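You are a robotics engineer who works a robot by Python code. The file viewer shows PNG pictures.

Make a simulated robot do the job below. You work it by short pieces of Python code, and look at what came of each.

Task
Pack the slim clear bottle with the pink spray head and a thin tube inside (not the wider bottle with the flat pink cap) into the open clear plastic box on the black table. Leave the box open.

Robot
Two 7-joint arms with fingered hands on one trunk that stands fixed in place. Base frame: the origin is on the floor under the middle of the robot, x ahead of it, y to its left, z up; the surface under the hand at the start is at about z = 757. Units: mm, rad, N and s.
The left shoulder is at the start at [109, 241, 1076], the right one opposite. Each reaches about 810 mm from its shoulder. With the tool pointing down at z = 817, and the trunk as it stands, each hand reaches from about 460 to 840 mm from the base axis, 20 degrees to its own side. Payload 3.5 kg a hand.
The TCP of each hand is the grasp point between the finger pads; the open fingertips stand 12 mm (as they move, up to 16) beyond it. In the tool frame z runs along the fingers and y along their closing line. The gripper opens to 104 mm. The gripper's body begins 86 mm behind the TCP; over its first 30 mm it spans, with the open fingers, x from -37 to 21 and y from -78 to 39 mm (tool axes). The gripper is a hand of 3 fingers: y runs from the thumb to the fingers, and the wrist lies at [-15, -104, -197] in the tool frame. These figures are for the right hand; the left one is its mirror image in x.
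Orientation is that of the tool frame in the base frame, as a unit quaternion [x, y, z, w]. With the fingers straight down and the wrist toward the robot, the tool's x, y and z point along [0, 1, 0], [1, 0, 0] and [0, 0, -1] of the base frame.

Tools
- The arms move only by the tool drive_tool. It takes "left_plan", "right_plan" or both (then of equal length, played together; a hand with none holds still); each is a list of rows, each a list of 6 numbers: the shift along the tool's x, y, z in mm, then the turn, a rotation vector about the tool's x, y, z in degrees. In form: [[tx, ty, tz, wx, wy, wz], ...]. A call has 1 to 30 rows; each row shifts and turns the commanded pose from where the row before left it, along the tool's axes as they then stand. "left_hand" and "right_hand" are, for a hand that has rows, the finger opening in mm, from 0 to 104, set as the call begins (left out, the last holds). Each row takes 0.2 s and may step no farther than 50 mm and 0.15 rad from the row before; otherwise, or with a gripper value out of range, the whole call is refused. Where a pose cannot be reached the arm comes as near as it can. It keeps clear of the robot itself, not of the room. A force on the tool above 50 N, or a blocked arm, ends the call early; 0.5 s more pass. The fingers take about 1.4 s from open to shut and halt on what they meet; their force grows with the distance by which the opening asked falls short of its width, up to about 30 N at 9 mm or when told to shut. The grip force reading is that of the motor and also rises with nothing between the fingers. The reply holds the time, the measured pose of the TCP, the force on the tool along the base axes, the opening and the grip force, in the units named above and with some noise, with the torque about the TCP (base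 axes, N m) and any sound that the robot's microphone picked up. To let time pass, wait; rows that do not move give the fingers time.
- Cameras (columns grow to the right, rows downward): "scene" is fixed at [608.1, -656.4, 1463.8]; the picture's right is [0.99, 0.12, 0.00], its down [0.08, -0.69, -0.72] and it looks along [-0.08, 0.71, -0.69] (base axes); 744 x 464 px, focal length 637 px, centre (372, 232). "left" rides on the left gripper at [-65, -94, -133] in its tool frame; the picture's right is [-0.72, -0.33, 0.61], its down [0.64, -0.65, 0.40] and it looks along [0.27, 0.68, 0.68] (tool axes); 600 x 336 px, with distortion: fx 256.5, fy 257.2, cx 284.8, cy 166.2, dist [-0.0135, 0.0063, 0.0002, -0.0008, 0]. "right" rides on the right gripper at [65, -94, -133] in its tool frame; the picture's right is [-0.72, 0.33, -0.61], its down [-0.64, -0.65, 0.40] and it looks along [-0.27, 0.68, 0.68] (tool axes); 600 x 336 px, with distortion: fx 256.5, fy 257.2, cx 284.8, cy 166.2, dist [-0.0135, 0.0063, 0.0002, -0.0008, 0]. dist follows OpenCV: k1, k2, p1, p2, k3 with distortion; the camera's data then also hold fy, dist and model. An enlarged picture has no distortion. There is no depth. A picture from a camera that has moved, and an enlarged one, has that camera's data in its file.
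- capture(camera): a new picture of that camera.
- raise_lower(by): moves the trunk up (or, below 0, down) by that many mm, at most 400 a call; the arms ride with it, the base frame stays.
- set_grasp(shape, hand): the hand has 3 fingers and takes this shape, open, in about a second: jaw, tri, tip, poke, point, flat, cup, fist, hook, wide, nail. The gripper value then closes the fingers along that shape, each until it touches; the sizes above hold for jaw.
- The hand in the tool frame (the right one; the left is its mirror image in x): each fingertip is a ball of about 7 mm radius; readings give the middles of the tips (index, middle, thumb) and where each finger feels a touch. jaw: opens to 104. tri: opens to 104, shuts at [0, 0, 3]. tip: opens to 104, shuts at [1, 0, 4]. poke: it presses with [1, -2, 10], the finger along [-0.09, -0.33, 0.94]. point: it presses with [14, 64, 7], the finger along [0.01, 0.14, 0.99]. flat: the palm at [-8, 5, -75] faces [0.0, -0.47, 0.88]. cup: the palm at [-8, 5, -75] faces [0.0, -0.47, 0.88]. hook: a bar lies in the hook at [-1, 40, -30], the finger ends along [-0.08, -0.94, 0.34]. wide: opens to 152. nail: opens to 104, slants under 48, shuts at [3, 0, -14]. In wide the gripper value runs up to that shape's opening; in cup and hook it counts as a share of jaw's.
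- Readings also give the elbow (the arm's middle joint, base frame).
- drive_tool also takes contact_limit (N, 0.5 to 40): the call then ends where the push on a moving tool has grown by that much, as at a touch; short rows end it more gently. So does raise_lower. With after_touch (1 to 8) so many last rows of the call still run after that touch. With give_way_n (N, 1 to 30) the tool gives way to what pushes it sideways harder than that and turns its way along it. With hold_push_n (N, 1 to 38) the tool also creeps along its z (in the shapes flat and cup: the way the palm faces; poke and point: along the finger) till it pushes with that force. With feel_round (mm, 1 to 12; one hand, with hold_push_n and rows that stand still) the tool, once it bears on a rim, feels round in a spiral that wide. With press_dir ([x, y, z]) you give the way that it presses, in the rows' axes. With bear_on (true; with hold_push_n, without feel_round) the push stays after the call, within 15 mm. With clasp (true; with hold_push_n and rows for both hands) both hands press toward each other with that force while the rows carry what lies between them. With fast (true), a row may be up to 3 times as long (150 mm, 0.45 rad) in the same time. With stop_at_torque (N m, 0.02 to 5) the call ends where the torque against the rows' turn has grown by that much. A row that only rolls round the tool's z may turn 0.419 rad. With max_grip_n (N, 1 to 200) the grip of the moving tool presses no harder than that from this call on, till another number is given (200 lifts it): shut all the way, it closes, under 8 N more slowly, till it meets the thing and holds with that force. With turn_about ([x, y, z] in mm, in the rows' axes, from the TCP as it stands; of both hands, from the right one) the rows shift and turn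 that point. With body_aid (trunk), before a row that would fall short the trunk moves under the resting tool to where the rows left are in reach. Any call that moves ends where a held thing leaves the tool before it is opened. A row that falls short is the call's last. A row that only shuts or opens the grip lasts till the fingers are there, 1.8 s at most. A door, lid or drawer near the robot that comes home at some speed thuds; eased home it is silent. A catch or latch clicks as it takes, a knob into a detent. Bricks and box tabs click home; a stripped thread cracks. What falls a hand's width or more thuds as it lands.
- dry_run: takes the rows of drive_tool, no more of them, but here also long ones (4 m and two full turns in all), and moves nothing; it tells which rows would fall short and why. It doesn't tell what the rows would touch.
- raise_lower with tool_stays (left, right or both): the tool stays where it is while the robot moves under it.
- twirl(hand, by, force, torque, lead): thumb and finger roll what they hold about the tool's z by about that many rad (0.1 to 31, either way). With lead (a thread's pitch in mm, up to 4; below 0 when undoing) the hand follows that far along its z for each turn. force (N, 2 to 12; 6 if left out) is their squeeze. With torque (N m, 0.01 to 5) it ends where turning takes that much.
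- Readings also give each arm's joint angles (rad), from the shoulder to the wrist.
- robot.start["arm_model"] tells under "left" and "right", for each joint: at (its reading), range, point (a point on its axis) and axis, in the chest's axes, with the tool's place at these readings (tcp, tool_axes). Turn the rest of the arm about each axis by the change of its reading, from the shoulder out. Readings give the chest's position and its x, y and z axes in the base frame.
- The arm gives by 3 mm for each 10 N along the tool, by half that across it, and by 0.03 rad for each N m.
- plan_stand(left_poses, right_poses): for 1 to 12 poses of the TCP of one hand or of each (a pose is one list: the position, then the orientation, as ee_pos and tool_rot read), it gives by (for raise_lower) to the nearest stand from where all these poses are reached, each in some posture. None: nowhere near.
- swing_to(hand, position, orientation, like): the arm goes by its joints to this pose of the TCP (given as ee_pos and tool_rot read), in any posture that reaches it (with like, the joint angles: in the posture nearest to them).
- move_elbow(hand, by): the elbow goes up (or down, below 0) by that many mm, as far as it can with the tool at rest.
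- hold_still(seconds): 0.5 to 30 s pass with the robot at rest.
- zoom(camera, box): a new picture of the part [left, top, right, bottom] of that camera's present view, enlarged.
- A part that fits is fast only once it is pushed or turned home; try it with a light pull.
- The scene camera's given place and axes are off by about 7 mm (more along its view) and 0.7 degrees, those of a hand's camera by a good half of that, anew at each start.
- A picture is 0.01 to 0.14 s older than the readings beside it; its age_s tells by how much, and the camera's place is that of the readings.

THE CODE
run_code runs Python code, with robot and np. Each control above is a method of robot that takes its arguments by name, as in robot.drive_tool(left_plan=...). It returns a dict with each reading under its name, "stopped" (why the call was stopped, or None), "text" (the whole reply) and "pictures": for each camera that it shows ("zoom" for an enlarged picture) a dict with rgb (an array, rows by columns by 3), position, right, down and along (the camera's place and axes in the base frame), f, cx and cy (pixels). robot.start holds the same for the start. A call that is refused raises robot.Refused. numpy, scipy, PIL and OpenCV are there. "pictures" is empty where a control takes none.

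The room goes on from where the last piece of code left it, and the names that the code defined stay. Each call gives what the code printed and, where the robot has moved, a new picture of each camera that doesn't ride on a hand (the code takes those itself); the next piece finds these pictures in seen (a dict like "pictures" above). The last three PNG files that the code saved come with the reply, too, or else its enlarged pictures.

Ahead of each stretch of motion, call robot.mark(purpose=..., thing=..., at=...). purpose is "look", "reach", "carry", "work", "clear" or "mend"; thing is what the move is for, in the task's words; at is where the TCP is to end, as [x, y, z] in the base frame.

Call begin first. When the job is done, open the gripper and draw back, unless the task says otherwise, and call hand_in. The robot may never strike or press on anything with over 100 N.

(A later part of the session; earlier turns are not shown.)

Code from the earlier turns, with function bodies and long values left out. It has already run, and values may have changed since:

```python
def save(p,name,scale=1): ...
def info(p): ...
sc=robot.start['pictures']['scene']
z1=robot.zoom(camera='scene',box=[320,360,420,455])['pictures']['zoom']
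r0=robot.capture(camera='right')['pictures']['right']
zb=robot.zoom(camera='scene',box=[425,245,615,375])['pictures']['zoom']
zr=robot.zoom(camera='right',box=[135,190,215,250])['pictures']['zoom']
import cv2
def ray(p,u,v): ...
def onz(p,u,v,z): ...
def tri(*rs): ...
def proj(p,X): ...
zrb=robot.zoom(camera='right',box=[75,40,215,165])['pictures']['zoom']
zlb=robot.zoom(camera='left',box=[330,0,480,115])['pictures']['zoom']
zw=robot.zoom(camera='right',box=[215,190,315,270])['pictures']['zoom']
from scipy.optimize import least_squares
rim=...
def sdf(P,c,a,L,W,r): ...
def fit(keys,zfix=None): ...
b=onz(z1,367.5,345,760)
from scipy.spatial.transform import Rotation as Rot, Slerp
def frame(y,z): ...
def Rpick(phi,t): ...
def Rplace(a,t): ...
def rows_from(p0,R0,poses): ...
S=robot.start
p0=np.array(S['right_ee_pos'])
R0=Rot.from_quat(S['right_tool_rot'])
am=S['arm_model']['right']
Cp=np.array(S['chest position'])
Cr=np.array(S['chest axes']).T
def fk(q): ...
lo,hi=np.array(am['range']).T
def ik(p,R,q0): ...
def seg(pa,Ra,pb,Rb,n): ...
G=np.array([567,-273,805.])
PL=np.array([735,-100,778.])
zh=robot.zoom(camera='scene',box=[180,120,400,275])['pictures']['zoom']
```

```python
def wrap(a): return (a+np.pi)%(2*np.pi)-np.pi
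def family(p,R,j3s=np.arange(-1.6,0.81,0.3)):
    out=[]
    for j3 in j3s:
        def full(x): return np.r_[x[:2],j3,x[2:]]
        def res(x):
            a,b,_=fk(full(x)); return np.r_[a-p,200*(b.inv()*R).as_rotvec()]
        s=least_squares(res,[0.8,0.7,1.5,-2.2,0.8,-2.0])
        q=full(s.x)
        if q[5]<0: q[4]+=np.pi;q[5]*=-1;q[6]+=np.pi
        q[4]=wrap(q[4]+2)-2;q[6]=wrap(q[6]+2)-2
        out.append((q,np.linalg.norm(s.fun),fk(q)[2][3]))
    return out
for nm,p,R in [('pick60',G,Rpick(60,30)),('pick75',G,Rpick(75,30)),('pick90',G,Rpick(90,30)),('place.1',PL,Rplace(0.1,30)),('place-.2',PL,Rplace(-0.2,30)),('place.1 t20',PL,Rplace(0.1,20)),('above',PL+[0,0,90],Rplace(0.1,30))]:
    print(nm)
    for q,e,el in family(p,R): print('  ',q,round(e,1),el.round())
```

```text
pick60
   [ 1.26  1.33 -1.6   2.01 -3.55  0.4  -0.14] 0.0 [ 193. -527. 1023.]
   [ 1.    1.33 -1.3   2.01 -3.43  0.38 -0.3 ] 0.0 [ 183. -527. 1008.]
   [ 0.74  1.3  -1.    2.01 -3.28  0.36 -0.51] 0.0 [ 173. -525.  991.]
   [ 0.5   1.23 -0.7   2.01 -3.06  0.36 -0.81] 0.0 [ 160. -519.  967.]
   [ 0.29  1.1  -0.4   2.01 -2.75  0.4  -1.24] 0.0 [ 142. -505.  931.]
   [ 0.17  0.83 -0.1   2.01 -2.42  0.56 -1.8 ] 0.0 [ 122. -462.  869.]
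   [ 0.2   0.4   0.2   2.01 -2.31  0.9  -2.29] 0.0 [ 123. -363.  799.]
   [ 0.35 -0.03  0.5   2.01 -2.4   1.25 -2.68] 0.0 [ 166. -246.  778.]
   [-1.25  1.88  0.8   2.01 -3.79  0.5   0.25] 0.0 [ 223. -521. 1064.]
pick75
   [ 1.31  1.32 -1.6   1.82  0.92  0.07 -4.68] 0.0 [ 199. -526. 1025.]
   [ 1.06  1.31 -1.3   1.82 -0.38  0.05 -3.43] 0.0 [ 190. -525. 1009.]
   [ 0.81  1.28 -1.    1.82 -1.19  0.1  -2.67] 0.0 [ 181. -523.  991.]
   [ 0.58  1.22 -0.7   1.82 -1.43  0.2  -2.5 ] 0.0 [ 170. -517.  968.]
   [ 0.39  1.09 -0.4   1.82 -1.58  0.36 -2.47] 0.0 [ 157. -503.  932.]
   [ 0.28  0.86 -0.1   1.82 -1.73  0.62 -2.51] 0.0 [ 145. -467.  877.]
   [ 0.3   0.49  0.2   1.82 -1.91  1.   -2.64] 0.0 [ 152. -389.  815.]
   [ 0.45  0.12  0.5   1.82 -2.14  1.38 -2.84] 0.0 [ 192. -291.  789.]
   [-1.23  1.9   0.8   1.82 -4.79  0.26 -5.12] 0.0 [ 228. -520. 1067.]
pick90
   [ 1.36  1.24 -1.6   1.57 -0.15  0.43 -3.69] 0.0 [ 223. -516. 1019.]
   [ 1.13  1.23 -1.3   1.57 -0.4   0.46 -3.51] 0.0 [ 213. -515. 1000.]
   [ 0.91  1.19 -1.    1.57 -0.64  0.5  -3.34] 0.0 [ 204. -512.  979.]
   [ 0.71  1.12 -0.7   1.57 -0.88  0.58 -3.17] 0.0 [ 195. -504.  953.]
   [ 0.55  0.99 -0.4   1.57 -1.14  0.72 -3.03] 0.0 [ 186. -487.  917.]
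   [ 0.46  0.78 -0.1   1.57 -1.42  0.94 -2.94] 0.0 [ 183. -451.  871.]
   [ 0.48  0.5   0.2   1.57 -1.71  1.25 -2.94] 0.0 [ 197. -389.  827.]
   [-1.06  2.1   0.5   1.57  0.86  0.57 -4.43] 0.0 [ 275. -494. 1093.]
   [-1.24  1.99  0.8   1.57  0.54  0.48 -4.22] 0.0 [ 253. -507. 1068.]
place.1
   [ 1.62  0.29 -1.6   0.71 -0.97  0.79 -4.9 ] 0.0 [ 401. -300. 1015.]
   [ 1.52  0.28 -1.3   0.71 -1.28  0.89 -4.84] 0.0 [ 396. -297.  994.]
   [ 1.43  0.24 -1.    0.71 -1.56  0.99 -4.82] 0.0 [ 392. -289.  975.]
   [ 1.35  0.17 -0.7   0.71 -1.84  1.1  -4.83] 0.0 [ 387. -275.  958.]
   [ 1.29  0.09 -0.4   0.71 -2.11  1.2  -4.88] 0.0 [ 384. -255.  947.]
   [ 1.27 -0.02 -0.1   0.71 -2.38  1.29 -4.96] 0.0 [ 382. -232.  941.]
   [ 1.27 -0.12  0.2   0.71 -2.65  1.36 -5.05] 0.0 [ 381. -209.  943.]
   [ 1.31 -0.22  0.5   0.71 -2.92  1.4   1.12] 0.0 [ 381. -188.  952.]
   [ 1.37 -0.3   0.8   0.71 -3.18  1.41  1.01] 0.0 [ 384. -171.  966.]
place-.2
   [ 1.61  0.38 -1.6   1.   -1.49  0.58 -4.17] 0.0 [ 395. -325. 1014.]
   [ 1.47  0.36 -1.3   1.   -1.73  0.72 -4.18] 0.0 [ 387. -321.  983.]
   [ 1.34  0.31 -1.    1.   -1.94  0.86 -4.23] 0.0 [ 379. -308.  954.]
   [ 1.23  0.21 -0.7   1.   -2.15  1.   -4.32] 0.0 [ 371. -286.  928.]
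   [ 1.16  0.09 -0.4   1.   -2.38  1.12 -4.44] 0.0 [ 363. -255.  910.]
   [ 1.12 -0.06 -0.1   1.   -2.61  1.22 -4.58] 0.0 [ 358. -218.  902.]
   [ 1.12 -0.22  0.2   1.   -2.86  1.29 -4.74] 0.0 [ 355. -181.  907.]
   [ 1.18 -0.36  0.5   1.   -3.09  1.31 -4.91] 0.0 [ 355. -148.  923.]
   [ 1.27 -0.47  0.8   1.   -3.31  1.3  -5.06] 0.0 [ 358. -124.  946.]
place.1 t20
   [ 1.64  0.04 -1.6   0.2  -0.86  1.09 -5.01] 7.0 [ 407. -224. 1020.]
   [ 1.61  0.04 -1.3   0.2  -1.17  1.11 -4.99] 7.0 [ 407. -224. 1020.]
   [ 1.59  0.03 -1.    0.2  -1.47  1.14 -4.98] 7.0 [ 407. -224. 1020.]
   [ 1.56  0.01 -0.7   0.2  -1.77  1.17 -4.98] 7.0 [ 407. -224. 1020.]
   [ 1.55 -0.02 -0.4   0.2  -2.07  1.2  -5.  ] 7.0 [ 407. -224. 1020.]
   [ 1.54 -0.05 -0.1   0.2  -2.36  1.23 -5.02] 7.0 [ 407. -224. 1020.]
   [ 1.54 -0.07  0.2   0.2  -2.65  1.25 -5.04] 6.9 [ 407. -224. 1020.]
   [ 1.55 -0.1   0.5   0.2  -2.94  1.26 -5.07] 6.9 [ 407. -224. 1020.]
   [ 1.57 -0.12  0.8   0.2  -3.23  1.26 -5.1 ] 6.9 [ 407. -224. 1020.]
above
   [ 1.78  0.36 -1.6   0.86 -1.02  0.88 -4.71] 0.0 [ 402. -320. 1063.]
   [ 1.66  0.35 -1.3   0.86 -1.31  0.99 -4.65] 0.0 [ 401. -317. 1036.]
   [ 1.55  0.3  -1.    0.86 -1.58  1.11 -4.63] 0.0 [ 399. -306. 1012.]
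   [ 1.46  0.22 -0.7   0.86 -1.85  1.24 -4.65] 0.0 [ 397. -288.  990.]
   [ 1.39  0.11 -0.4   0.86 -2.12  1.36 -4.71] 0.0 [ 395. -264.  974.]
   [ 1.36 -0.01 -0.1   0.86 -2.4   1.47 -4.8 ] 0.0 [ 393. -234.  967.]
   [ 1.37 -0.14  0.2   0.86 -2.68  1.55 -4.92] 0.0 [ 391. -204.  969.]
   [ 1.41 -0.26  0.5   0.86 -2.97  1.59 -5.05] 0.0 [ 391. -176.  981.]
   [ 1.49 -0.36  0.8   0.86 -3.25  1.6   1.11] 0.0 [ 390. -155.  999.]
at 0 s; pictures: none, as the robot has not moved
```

```python
from scipy.optimize import minimize
def best(p,R,q0,cons=None):
    def eq(x):
        a,b,_=fk(x[:7]); return np.r_[(a-p)/200,(b.inv()*R).as_rotvec()]
    s=minimize(lambda x:-x[7],np.r_[q0,0],constraints=[{'type':'eq','fun':eq},{'type':'ineq','fun':lambda x:np.r_[x[:7]-lo-x[7],hi-x[:7]-x[7]]}],method='SLSQP')
    return s.x[:7],s.x[7],np.linalg.norm(eq(s.x))
for t in (30,38):
  for a in (-0.3,-0.1,0.1,0.3):
    for dz in (0,80):
        q,m,e=best(PL+[0,0,dz],Rplace(a,t),np.array([1.89,0.14,-2.5,0.8,-2.8,-0.68,-2.23]))
        q2,m2,e2=best(PL+[0,0,dz],Rplace(a,t),np.array([1.3,0.3,-0.7,1.0,-2.8,0.8,-2.9]))
        print(t,a,dz,q,round(m,2),round(e,3),'|',q2,round(m2,2))
def ony(p,u,v,y):
    o,d=ray(p,u,v); return o+d*(y-o[1])/d[1]
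T=lambda X:R0.inv().apply(X-p0).round()
for nm,u,v,y in [('th tip',288,640,-295),('th nail',220,630,-295),('th ip',241,530,-295),('th mcp',275,310,-290),('th base',285,240,-290),('mid tip',1148,790,-306),('dip',1250,720,-310),('pip',1255,510,-314),('base',1030,270,-318)]:
    print(nm,T(ony(zh,u/2,v/2,y)))
```

```text
30 -0.3 0 [ 2.03  0.13 -2.61  1.06 -2.91 -0.17 -1.85] -0.05 0.0 | [ 1.69  0.37 -1.77  1.06 -1.57  0.49 -3.89] -0.88
30 -0.3 80 [ 2.24  0.13 -2.67  1.15 -2.97 -0.25 -1.68] -0.11 0.0 | [ 1.82  0.42 -1.71  1.15 -1.57  0.64 -3.83] -0.83
30 -0.1 0 [ 1.97  0.16 -2.57  0.93 -2.87 -0.4  -2.08] -0.01 0.0 | [ 1.48  0.35 -1.29  0.93 -1.57  0.76 -4.41] -1.4
30 -0.1 80 [ 2.17  0.17 -2.62  1.03 -2.91 -0.45 -1.94] -0.05 0.0 | [ 1.62  0.39 -1.29  1.03 -1.57  0.87 -4.27] -1.27
30 0.1 0 [ 1.89  0.14 -2.56  0.71 -2.86 -0.68 -2.23] 0.0 0.0 | [ 1.42  0.24 -0.99  0.71 -1.57  0.99 -4.82] -1.82
30 0.1 80 [ 2.1   0.17 -2.59  0.85 -2.89 -0.71 -2.11] -0.03 0.0 | [ 1.54  0.3  -1.02  0.85 -1.57  1.09 -4.65] -1.65
30 0.3 0 [ 1.62  0.07 -1.54  0.2  -3.95 -1.13 -2.19] -137925577330.67 0.02 | [ 1.71 -0.06 -3.5   0.2   1.22  1.16 -5.52] -11619881897697.36
30 0.3 80 [ 1.96  0.1  -2.59  0.51 -2.88 -1.04 -2.24] -0.02 0.0 | [ 1.59  0.16 -0.84  0.52 -1.57  1.29 -5.03] -2.03
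38 -0.3 0 [ 1.97  0.25 -2.4   1.19 -2.21  0.1  -2.83] 0.17 0.0 | [ 1.97  0.25 -2.4   1.19 -2.21  0.1  -2.83] 0.17
38 -0.3 80 [ 2.25  0.16 -2.63  1.29 -2.93 -0.02 -1.84] -0.07 0.0 | [ 2.14  0.3  -2.36  1.29 -1.57  0.19 -3.43] -0.43
38 -0.1 0 [ 1.97  0.25 -2.47  1.1  -2.77 -0.18 -2.37] 0.1 0.0 | [ 1.55  0.44 -1.55  1.1  -1.57  0.5  -4.28] -1.28
38 -0.1 80 [ 2.19  0.24 -2.55  1.21 -2.85 -0.23 -2.15] 0.01 0.0 | [ 1.71  0.48 -1.55  1.21 -1.57  0.61 -4.16] -1.16
38 0.1 0 [ 1.93  0.24 -2.48  0.94 -2.78 -0.46 -2.48] 0.08 0.0 | [ 1.36  0.35 -1.06  0.94 -1.57  0.82 -4.78] -1.78
38 0.1 80 [ 2.13  0.25 -2.53  1.06 -2.83 -0.48 -2.32] 0.03 0.0 | [ 1.5   0.41 -1.1   1.06 -1.57  0.91 -4.61] -1.61
38 0.3 0 [ 1.84  0.18 -2.51  0.67 -2.8  -0.78 -2.55] 0.06 0.0 | [ 1.37  0.22 -0.81  0.67 -1.57  1.08 -5.18] -2.17
38 0.3 80 [ 2.05  0.22 -2.53  0.83 -2.83 -0.78 -2.44] 0.03 0.0 | [ 1.46  0.29 -0.84  0.83 -1.57  1.16 -4.98] -1.97
th tip [  0. -68.   3.]
th nail [  0. -78.   2.]
th ip [  0. -71. -17.]
th mcp [  5. -62. -51.]
th base [  5. -59. -63.]
mid tip [-11.  52.   7.]
dip [-15.  66. -12.]
pip [-19.  67. -51.]
base [-23.  42. -89.]
at 0 s; pictures: none, as the robot has not moved
```

```python
def ikj3(p,R,j3,q0):
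    def full(x): return np.r_[x[:2],j3,x[2:]]
    def res(x):
        a,b,_=fk(full(x)); return np.r_[a-p,200*(b.inv()*R).as_rotvec()]
    s=least_squares(res,np.r_[q0[:2],q0[3:]]); return full(s.x)
def bez(P,s):
    P=[np.array(p,float) for p in P]
    while len(P)>1: P=[a+(b-a)*s for a,b in zip(P,P[1:])]
    return P[0]
hand_pts=np.array([[65,-94,-133],[-15,-104,-197],[0,59,-45],[0,-68,-90],[-37,-30,-100],[58,0,-33],[-42,0,24.]])
G=np.array([569,-273,805.]);PL=np.array([735,-107,777.])
for phi in (70,75,80):
    Rg=Rpick(phi,30);Rp=Rplace(0.1,30)
    pre=G-75*Rg.apply([0,0,1]); A=G+[0,0,45]; Bv=PL+[0,0,105]
    qa=ikj3(A,Rg,-0.5,np.array([0.5,1.2,-0.5,1.9,-1.5,0.4,-2.4]))
    qb=ikj3(Bv,Rp,-1.1,np.array([1.55,0.3,-1.1,0.86,-1.5,1.1,1.6]))
    print(phi,qa,qb)
    car=[]
    for s in np.linspace(0,1,15)[1:]:
        pj,Rj,_=fk(qa+(qb-qa)*s)
        p=bez([A,A+[0,0,70],Bv+[-10,-10,40],Bv],s)
        car.append((p,Rj))
        if phi==75: print('  ',round(s,2),pj.round(),p.round(),'bottle axis',Rj.apply([.866,0,-.5]),'low',(p+Rj.apply(hand_pts))[:,2].round())
    way=seg(p0,R0,pre,Rg,4)+[(G,Rg),(A,Rg)]+car+[(PL,Rp)]
    print(robot.dry_run(right_plan=rows_from(p0,R0,way))['text'])
```

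```text
70 [ 0.48  1.25 -0.5   1.97 -2.05  0.31 -1.81] [ 1.61  0.33 -1.1   0.87 -1.48  1.09  1.65]
every row is in reach
right fingertips at the last pose, as now bent (base frame): [[724.0, -49.0, 771.0], [740.0, -46.0, 779.0], [741.0, -165.0, 775.0]]
75 [ 0.51  1.23 -0.5   1.9  -1.62  0.34 -2.27] [ 1.61  0.33 -1.1   0.87 -1.48  1.09  1.65]
   0.07 [ 591. -272.  853.] [ 571. -271.  864.] bottle axis [ 0.16 -0.25  0.96] low [990. 941. 865. 910. 871. 928. 818.]
   0.14 [ 614. -270.  855.] [ 578. -264.  876.] bottle axis [ 0.28 -0.49  0.83] low [1000.  947.  855.  924.  876.  931.  836.]
   0.21 [ 637. -267.  856.] [ 588. -254.  886.] bottle axis [ 0.34 -0.69  0.63] low [1002.  953.  846.  936.  883.  928.  855.]
   0.29 [ 660. -262.  855.] [ 600. -242.  894.] bottle axis [ 0.35 -0.85  0.4 ] low [997. 961. 840. 946. 893. 921. 875.]
   0.36 [ 683. -255.  854.] [ 615. -227.  900.] bottle axis [ 0.3  -0.94  0.14] low [989. 970. 838. 954. 907. 910. 893.]
   0.43 [ 703. -245.  851.] [ 631. -211.  905.] bottle axis [ 0.2  -0.97 -0.09] low [978. 982. 840. 960. 922. 898. 909.]
   0.5 [ 720. -233.  848.] [ 648. -194.  907.] bottle axis [ 0.06 -0.95 -0.3 ] low [967. 995. 847. 965. 939. 887. 922.]
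   0.57 [ 734. -218.  845.] [ 665. -177.  908.] bottle axis [-0.12 -0.89 -0.44] low [ 957. 1008.  859.  968.  955.  879.  930.]
   0.64 [ 744. -201.  843.] [ 682. -160.  908.] bottle axis [-0.32 -0.79 -0.52] low [ 950. 1022.  872.  970.  969.  873.  933.]
   0.71 [ 749. -183.  844.] [ 698. -144.  905.] bottle axis [-0.52 -0.68 -0.52] low [ 947. 1034.  887.  970.  981.  870.  931.]
   0.79 [ 751. -164.  848.] [ 711. -131.  902.] bottle axis [-0.7  -0.55 -0.46] low [ 947. 1045.  900.  969.  989.  871.  924.]
   0.86 [ 748. -144.  855.] [ 723. -119.  896.] bottle axis [-0.85 -0.41 -0.34] low [ 951. 1053.  912.  967.  993.  873.  913.]
   0.93 [ 743. -125.  867.] [ 731. -111.  890.] bottle axis [-0.95 -0.26 -0.18] low [ 957. 1058.  919.  964.  992.  877.  899.]
   1.0 [ 735. -107.  882.] [ 735. -107.  882.] bottle axis [-0.99 -0.1   0.  ] low [ 965. 1060.  921.  960.  987.  882.  882.]
every row is in reach
right fingertips at the last pose, as now bent (base frame): [[725.0, -49.0, 771.0], [740.0, -46.0, 779.0], [741.0, -165.0, 775.0]]
80 [ 0.56  1.2  -0.5   1.82 -1.33  0.43 -2.6 ] [ 1.61  0.33 -1.1   0.87 -1.48  1.09  1.65]
every row is in reach
right fingertips at the last pose, as now bent (base frame): [[724.0, -49.0, 771.0], [739.0, -46.0, 779.0], [741.0, -165.0, 775.0]]
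at 0 s; pictures: scene
```

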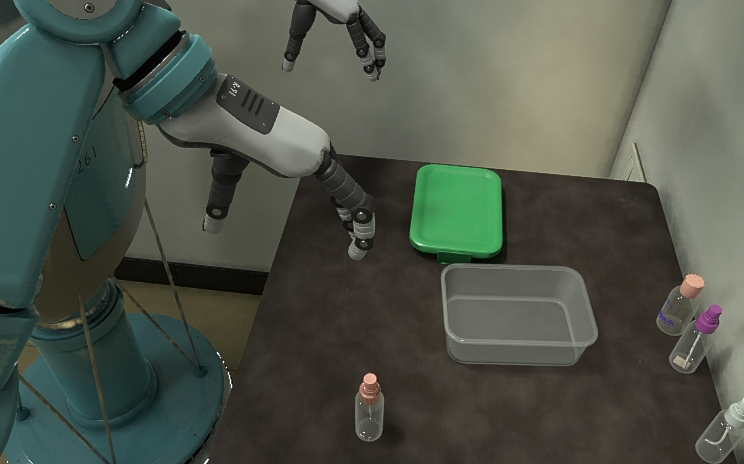

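```python
for uv in [(0,622),(105,670),(300,670),(450,670),(635,670),(652,560),(660,350)]:
    print(uv,onz(r0,uv[0]/2,uv[1]/2,757).round())
for uv in [(210,462),(305,178),(372,463),(744,463)]: print('scene',uv,onz(sc,*uv,757).round())
for X in [(420,-420,757),(420,-420,850),(480,-400,757),(480,-400,850),(450,-480,757),(450,-480,870),(520,-350,757),(520,-350,830)]:
    print(X,(2*proj(r0,X)).round(),proj(sc,X).round())
zq=robot.zoom(camera='right',box=[150,220,360,336])['pictures']['zoom']; save(zq,'zq.png',2)
```

```text
(0, 622) [ 396. -179.  757.]
(105, 670) [ 396. -243.  757.]
(300, 670) [ 441. -349.  757.]
(450, 670) [ 489. -462.  757.]
(635, 670) [ 574. -666.  757.]
(652, 560) [ 694. -655.  757.]
(660, 350) [1004. -575.  757.]
scene (210, 462) [ 380. -334.  757.]
scene (305, 178) [390. 191. 757.]
scene (372, 463) [ 567. -313.  757.]
scene (744, 463) [ 996. -263.  757.]
(420, -420, 757) [361. 746.] [222. 543.]
(420, -420, 850) [411. 766.] [206. 506.]
(480, -400, 757) [385. 647.] [282. 530.]
(480, -400, 850) [435. 648.] [272. 493.]
(450, -480, 757) [444. 733.] [234. 610.]
(450, -480, 870) [519. 753.] [215. 570.]
(520, -350, 757) [364. 568.] [326. 489.]
(520, -350, 830) [397. 559.] [323. 459.]
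at 0 s; pictures: zq.png
```

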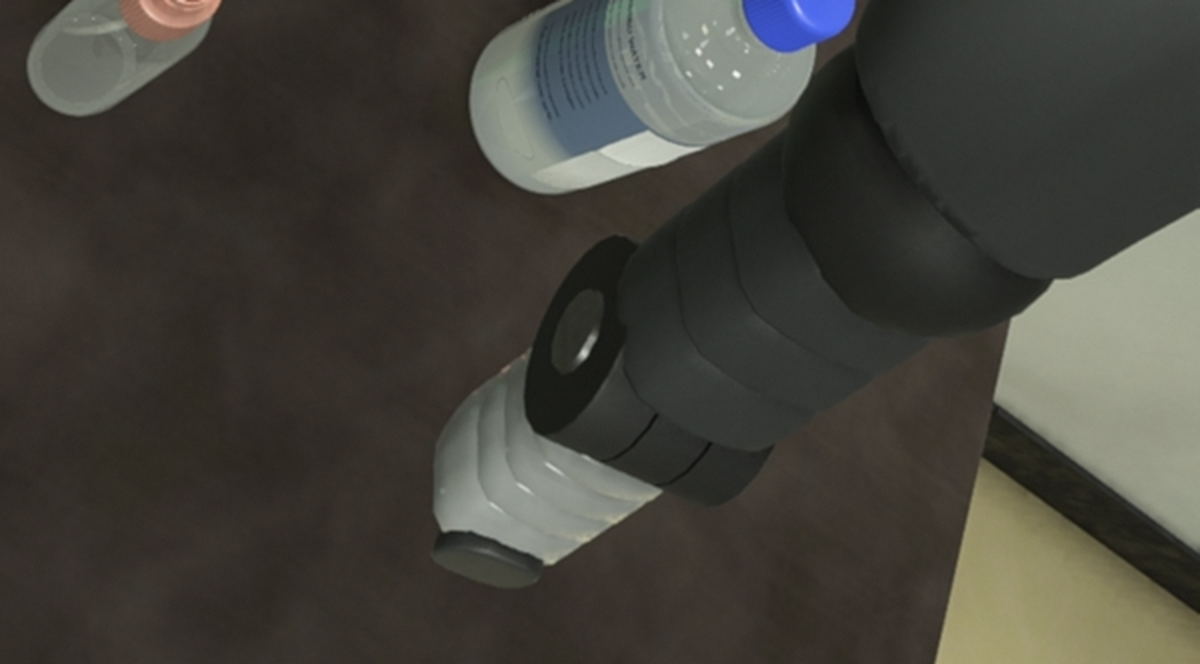

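```python
def cur(r): return np.array(r['right_ee_pos']),Rot.from_quat(r['right_tool_rot'])
def show(r): print('\n'.join(l for l in r['text'].split('\n') if not l.startswith('left')))
def ease(n):
    w=np.minimum(np.minimum(np.arange(n)+.6,np.arange(n)[::-1]+.6),2.6); return np.cumsum(w)/w.sum()
def chk(rows):
    a=np.array(rows);print(len(rows),'rows; max',np.linalg.norm(a[:,:3],axis=1).max().round(1),np.linalg.norm(a[:,3:],axis=1).max().round(2))
Rg=Rpick(75,30); zg=Rg.apply([0,0,1])
pre=G-65*zg
sl=Slerp([0,1],Rot.concatenate([R0,Rg]))
way=[(bez([p0,pre-60*zg+[0,0,40],pre],s),sl(s)) for s in ease(13)]
rows=rows_from(p0,R0,way);chk(rows)
d=robot.dry_run(right_plan=rows);print(d['text'])
assert 'every row' in d['text']
robot.mark(purpose='reach',thing='slim clear bottle with the pink spray head',at=[float(x) for x in G])
r=robot.drive_tool(right_plan=rows,right_hand=72);show(r)
cmd=(pre,Rg)
r1=robot.capture(camera='right')['pictures']['right'];save(r1,'r1.png',2);print(info(r1))
print(proj(r1,[569,-273,757]),proj(r1,[569,-273,872]))
```

```text
13 rows; max 36.9 5.77
every row is in reach
right fingertips at the last pose, as now bent (base frame): [[612.0, -336.0, 841.0], [611.0, -344.0, 826.0], [498.0, -310.0, 836.0]]
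clock: 3.0
right_ee_pos: [554.7, -325.2, 838.3]
right_tool_rot: [0.685, 0.53, 0.395, -0.306]
right_ft_force: [0.3, -0.1, 0.8]
right_wrist_torque: [0.02, -0.04, -0.01]
right_finger_gap: 71.4
right_finger_force: 0.2
right_shape: jaw
right_fingertips: [[6.2, 43.5, 3.7], [-10.9, 42.6, 3.7], [-0.1, -44.6, 2.5]]
right_joint angles: [0.471, 1.367, -0.564, 1.785, -0.812, 0.283, -3.033]
right_elbow: [149.9, -533.7, 1006.2]
right joints allow a turn about the tool's z of: [0.0, 0.0]
trunk travel left (down, up): [-175.0, 579.0]
chest position: [89.1, 0.4, 1082.2]
chest axes: [[0.9689, 0.0, -0.2475], [0.0, 1.0, 0.0001], [0.2475, -0.0001, 0.9689]]
{'position': array([ 444. , -382.3,  962. ]), 'right': array([ 0.09, -0.95, -0.31]), 'down': array([-0.63,  0.19, -0.76]), 'along': array([ 0.78,  0.26, -0.57]), 'f': 256.5, 'cx': 284.8, 'cy': 166.2, 'fy': 257.2, 'dist': array([-0.01,  0.01,  0.  , -0.  ,  0.  ]), 'model': 'radial', 'age_s': 0.098}
[255.65 269.28] [192.55 181.91]
at 3 s; pictures: scene, r1.png
```

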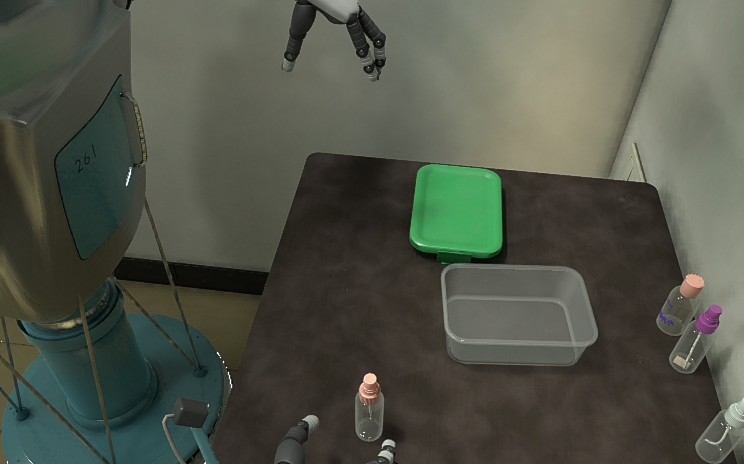

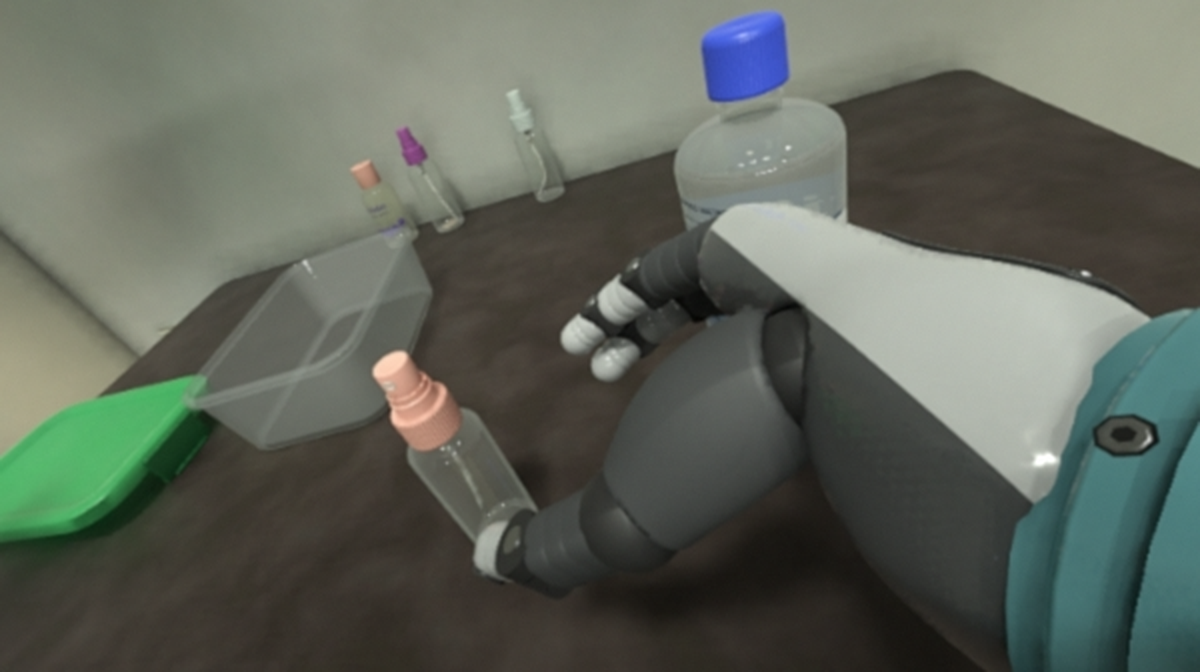

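```python
za=robot.zoom(camera='right',box=[170,150,340,300])['pictures']['zoom']; save(za,'za.png',2)
zs=robot.zoom(camera='scene',box=[280,365,420,464])['pictures']['zoom']; save(zs,'zs.png',2)
p1,R1=cur(r)
tips=p1+R1.apply(np.array(r['right_fingertips']));print(tips)
for t in tips: print(2*proj(za,t),2*proj(zs,t))
print(np.degrees((R1.inv()*Rg).as_rotvec()))
```

```text
[[ 598.39 -330.    841.79]
 [ 595.37 -338.06  826.99]
 [ 512.05 -311.97  836.99]]
[744.07  95.9 ] [1207.72  736.78]
[809.72 158.8 ] [1170.7   864.73]
[564.71 590.42] [474.47 530.22]
[-0.43  0.04  0.21]
at 3 s; pictures: za.png, zs.png
```

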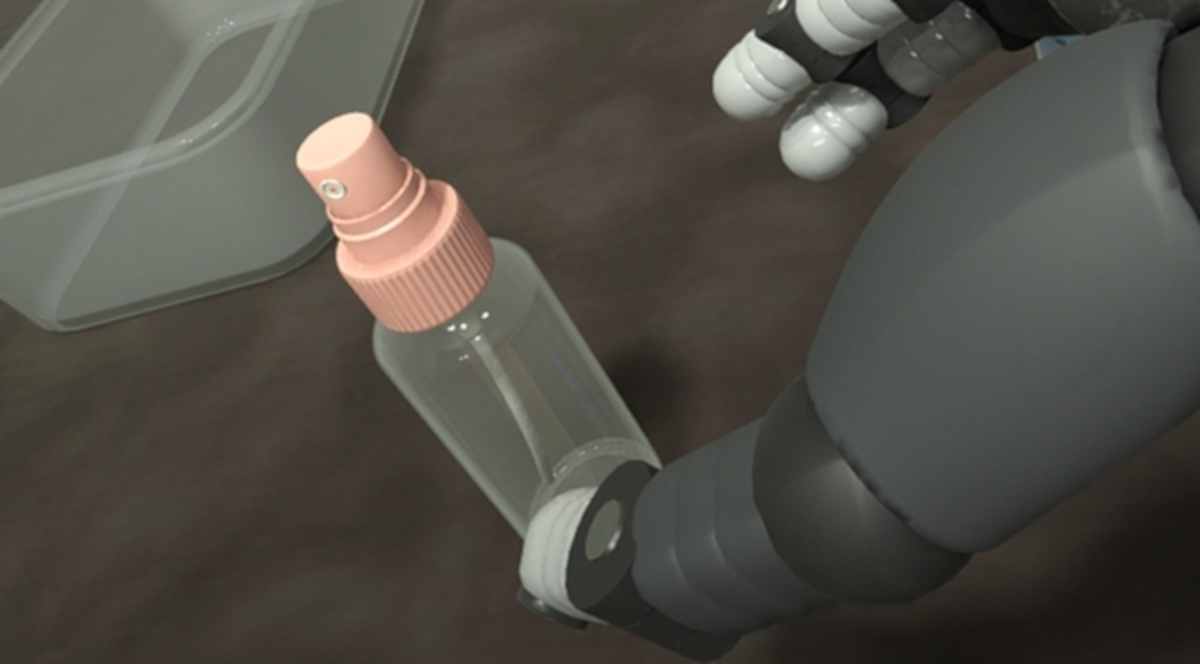

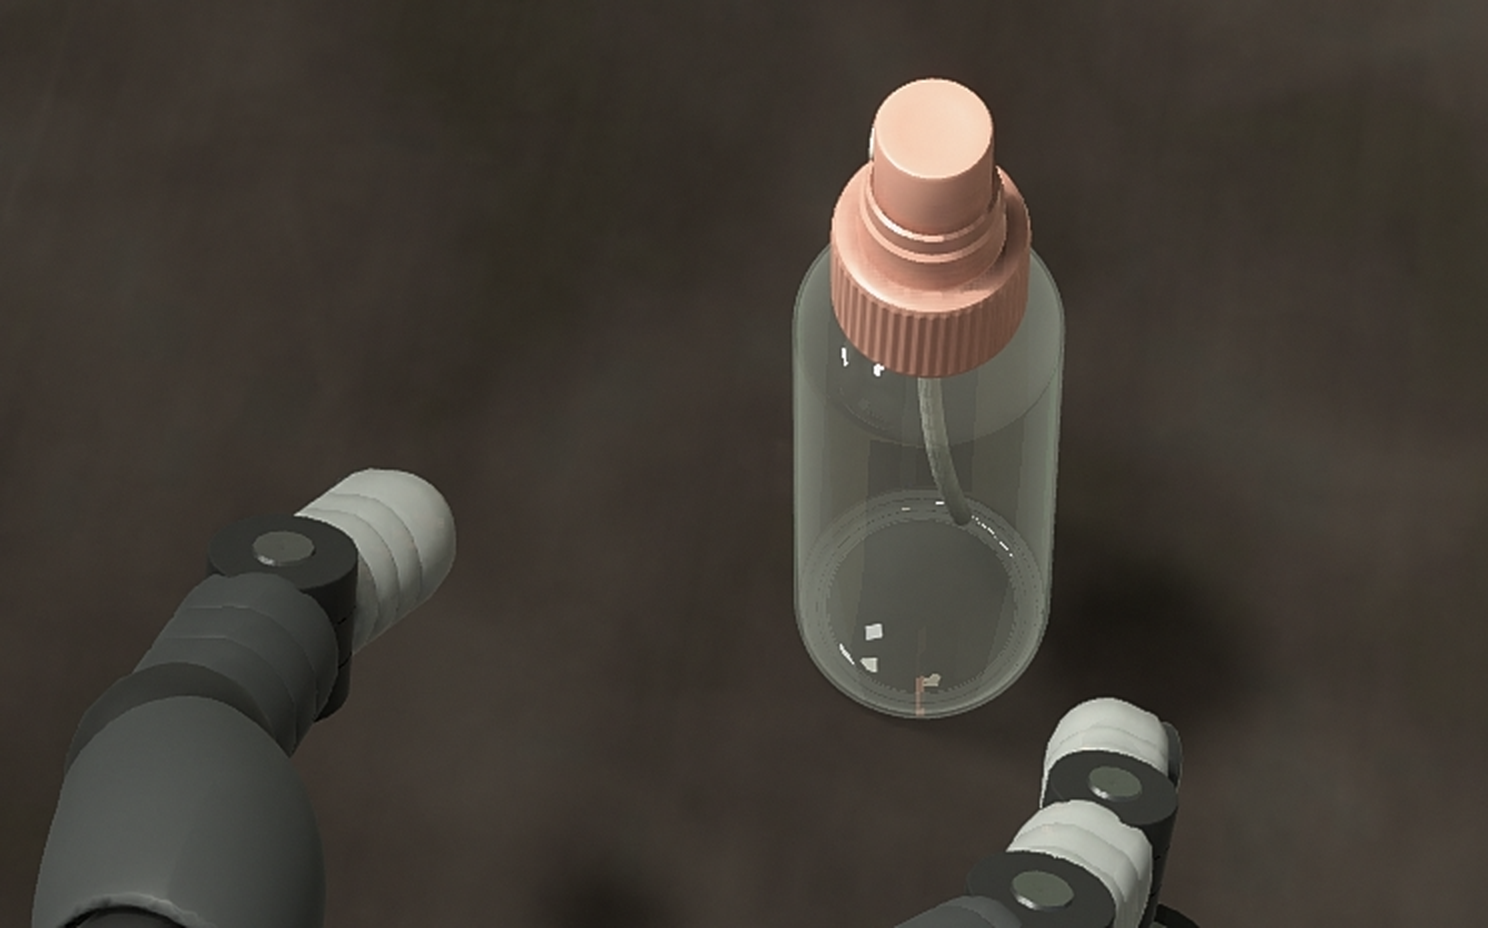

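```python
rs=ray(zs,(933+92)/2,(128-8)/2); ra=ray(za,(336-5)/2,(142+12)/2); ra0=ray(za,336/2,142/2); rr=ray(zr,723/2,257/2)
print('scene+near',tri(rs,ra),'raw hand pair',tri(ra0,rr),'all',tri(rs,ra,rr))
print('scene base',onz(zs,(922+92)/2,(607-8)/2,760))
zrb1=robot.zoom(camera='right',box=[80,105,230,235])['pictures']['zoom']; save(zrb1,'zrb1.png',2)
```

```text
scene+near (array([ 571.2, -270.2,  867.7]), [np.float64(0.5), np.float64(0.5)]) raw hand pair (array([ 573.7, -271.3,  868.4]), [np.float64(0.5), np.float64(0.5)]) all (array([ 571.9, -271. ,  868.8]), [np.float64(0.9), np.float64(1.4), np.float64(1.9)])
scene base [ 570.74 -271.13  760.  ]
at 3 s; pictures: zrb1.png
```

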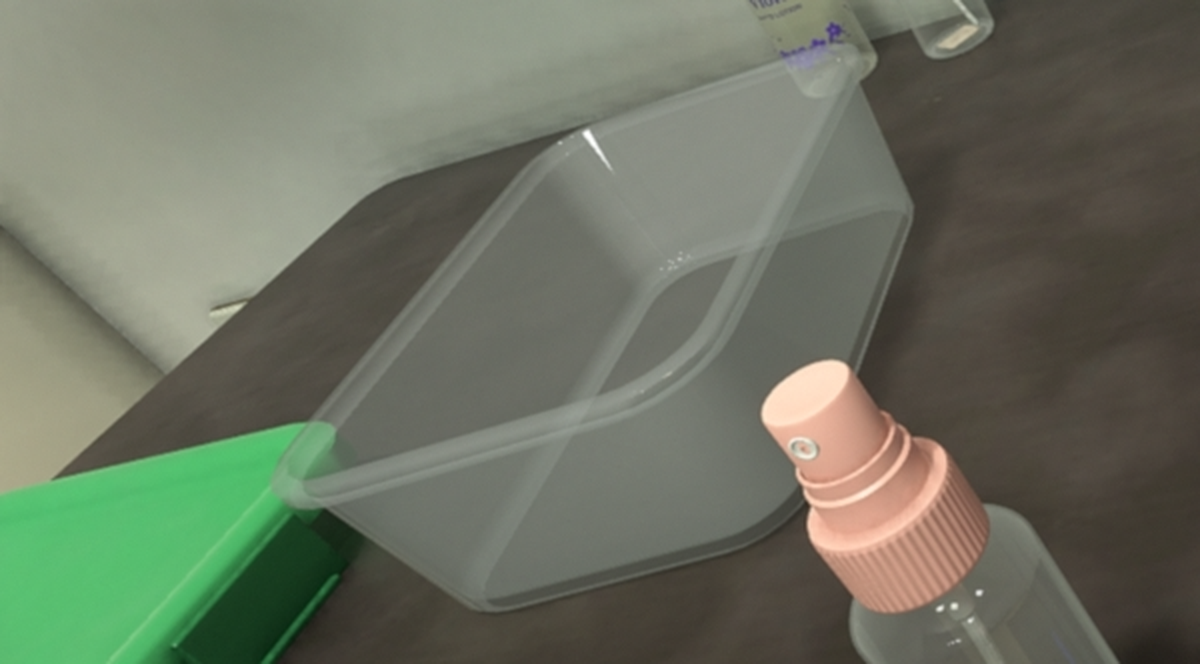

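```python
G=np.array([571.5,-270.7,803.5])
way=[(pre+(G-pre)*s,Rg) for s in (0.18,0.48,0.76,0.93,1.0)]
rows=rows_from(pre,Rg,way);chk(rows)
robot.mark(purpose='reach',thing='slim clear bottle with the pink spray head',at=[float(x) for x in G])
r=robot.drive_tool(right_plan=rows,right_hand=60);show(r)
p1,R1=cur(r);print(np.degrees((R1.inv()*Rg).as_rotvec()),p1+R1.apply(np.array(r['right_fingertips'])))
zs2=robot.zoom(camera='scene',box=[300,360,440,464])['pictures']['zoom']; save(zs2,'zs2.png',2)
r2=robot.capture(camera='right')['pictures']['right'];save(r2,'r2.png',2)
```

```text
5 rows; max 20.5 0.0
clock: 4.3
right_ee_pos: [570.1, -269.5, 803.2]
right_tool_rot: [0.685, 0.53, 0.395, -0.306]
right_ft_force: [-1.6, 0.1, -0.1]
right_wrist_torque: [-0.01, 0.0, 0.05]
right_finger_gap: 59.4
right_finger_force: 0.0
right_shape: jaw
right_fingertips: [[4.9, 37.7, 4.3], [-11.0, 36.9, 4.4], [-0.1, -37.6, 3.2]]
right_joint angles: [0.709, 1.232, -0.852, 1.798, -1.368, 0.173, -2.538]
right_elbow: [176.4, -516.3, 976.3]
right joints allow a turn about the tool's z of: [0.0, 0.0]
trunk travel left (down, up): [-175.0, 579.0]
chest position: [90.4, -0.4, 1080.6]
chest axes: [[0.9685, 0.0, -0.2489], [0.0, 1.0, 0.0], [0.2489, 0.0, 0.9685]]
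[-0.43  0.04  0.21] [[ 608.14 -272.98  805.27]
 [ 605.39 -280.39  791.46]
 [ 534.38 -257.44  801.53]]
at 4 s; pictures: scene, zs2.png, r2.png
```

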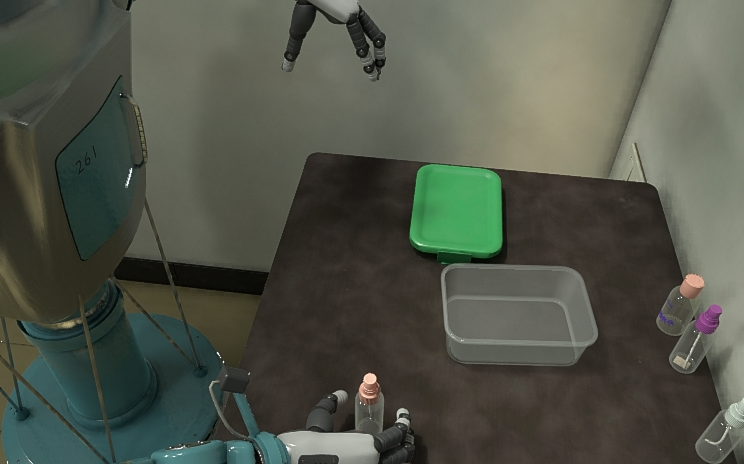

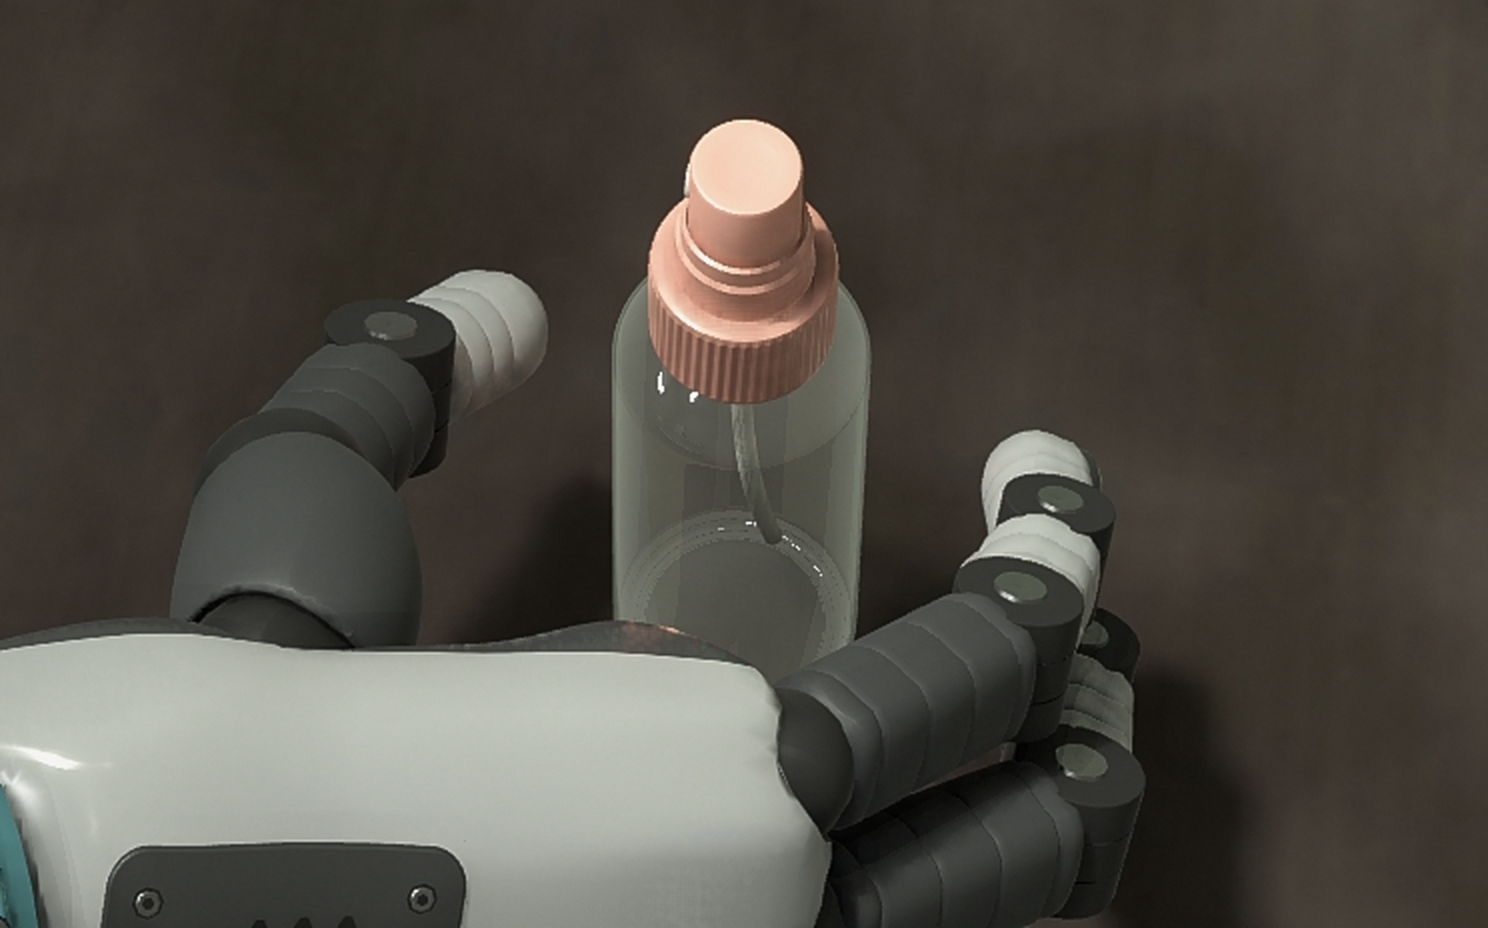

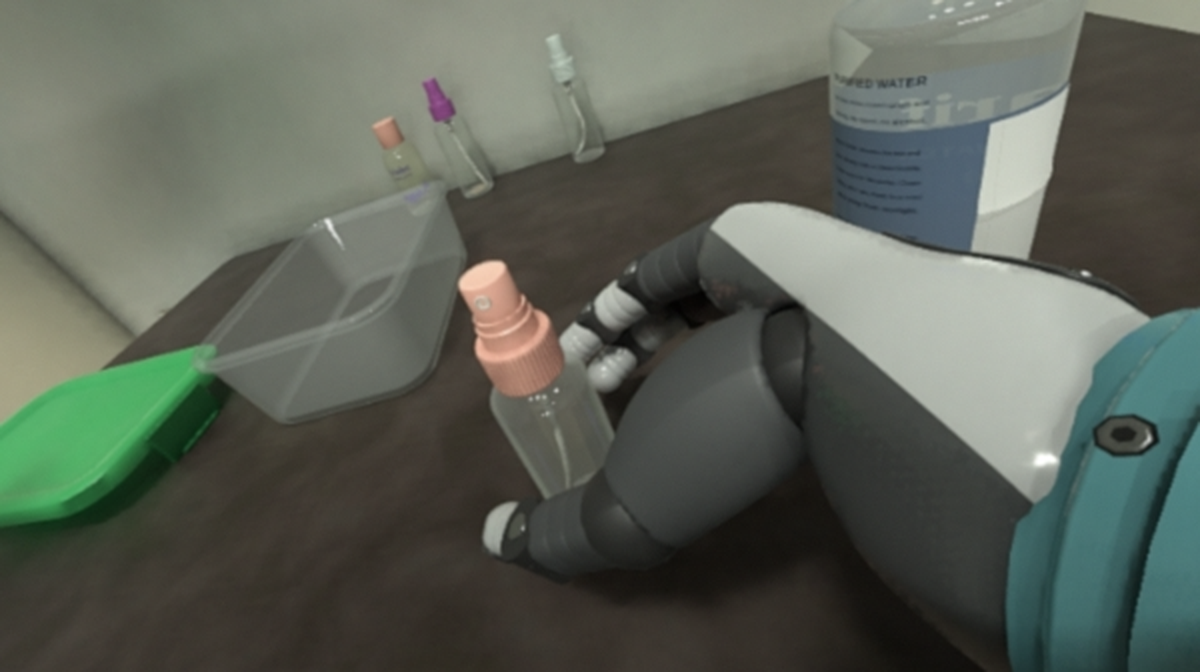

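```python
robot.mark(purpose='reach',thing='slim clear bottle with the pink spray head',at=[float(x) for x in G])
r=robot.drive_tool(right_plan=[[0]*6],right_hand=0,max_grip_n=14);show(r)
zs2=robot.zoom(camera='scene',box=[300,360,440,464])['pictures']['zoom']; save(zs2,'zs2.png',2)
zc=robot.zoom(camera='right',box=[200,115,360,295])['pictures']['zoom'];save(zc,'zc.png',2)
```

```text
clock: 6.4
right_ee_pos: [570.1, -269.9, 803.5]
right_tool_rot: [0.686, 0.53, 0.393, -0.305]
right_ft_force: [-0.5, 0.1, 0.2]
right_mean force: [0.02, -0.01, 0.08]
right_wrist_torque: [-0.03, -0.01, 0.01]
right_finger_gap: 25.2
right_finger_force: 14.0
right_shape: jaw
right_fingertips: [[5.8, 17.3, 4.1], [-10.7, 18.6, 3.8], [0.7, -22.9, 3.6]]
right_touch: [[5.0, 12.8, 3.1], [-11.0, 13.3, 4.2], [-0.2, -17.4, 1.9]]
right_joint angles: [0.709, 1.232, -0.852, 1.799, -1.367, 0.171, -2.538]
right_elbow: [176.4, -516.3, 976.3]
right joints allow a turn about the tool's z of: [0.0, 0.0]
trunk travel left (down, up): [-175.0, 579.0]
chest position: [90.4, -0.4, 1080.6]
chest axes: [[0.9685, 0.0, -0.2489], [0.0, 1.0, 0.0], [0.2489, 0.0, 0.9685]]
at 6 s; pictures: scene, zs2.png, zc.png
```

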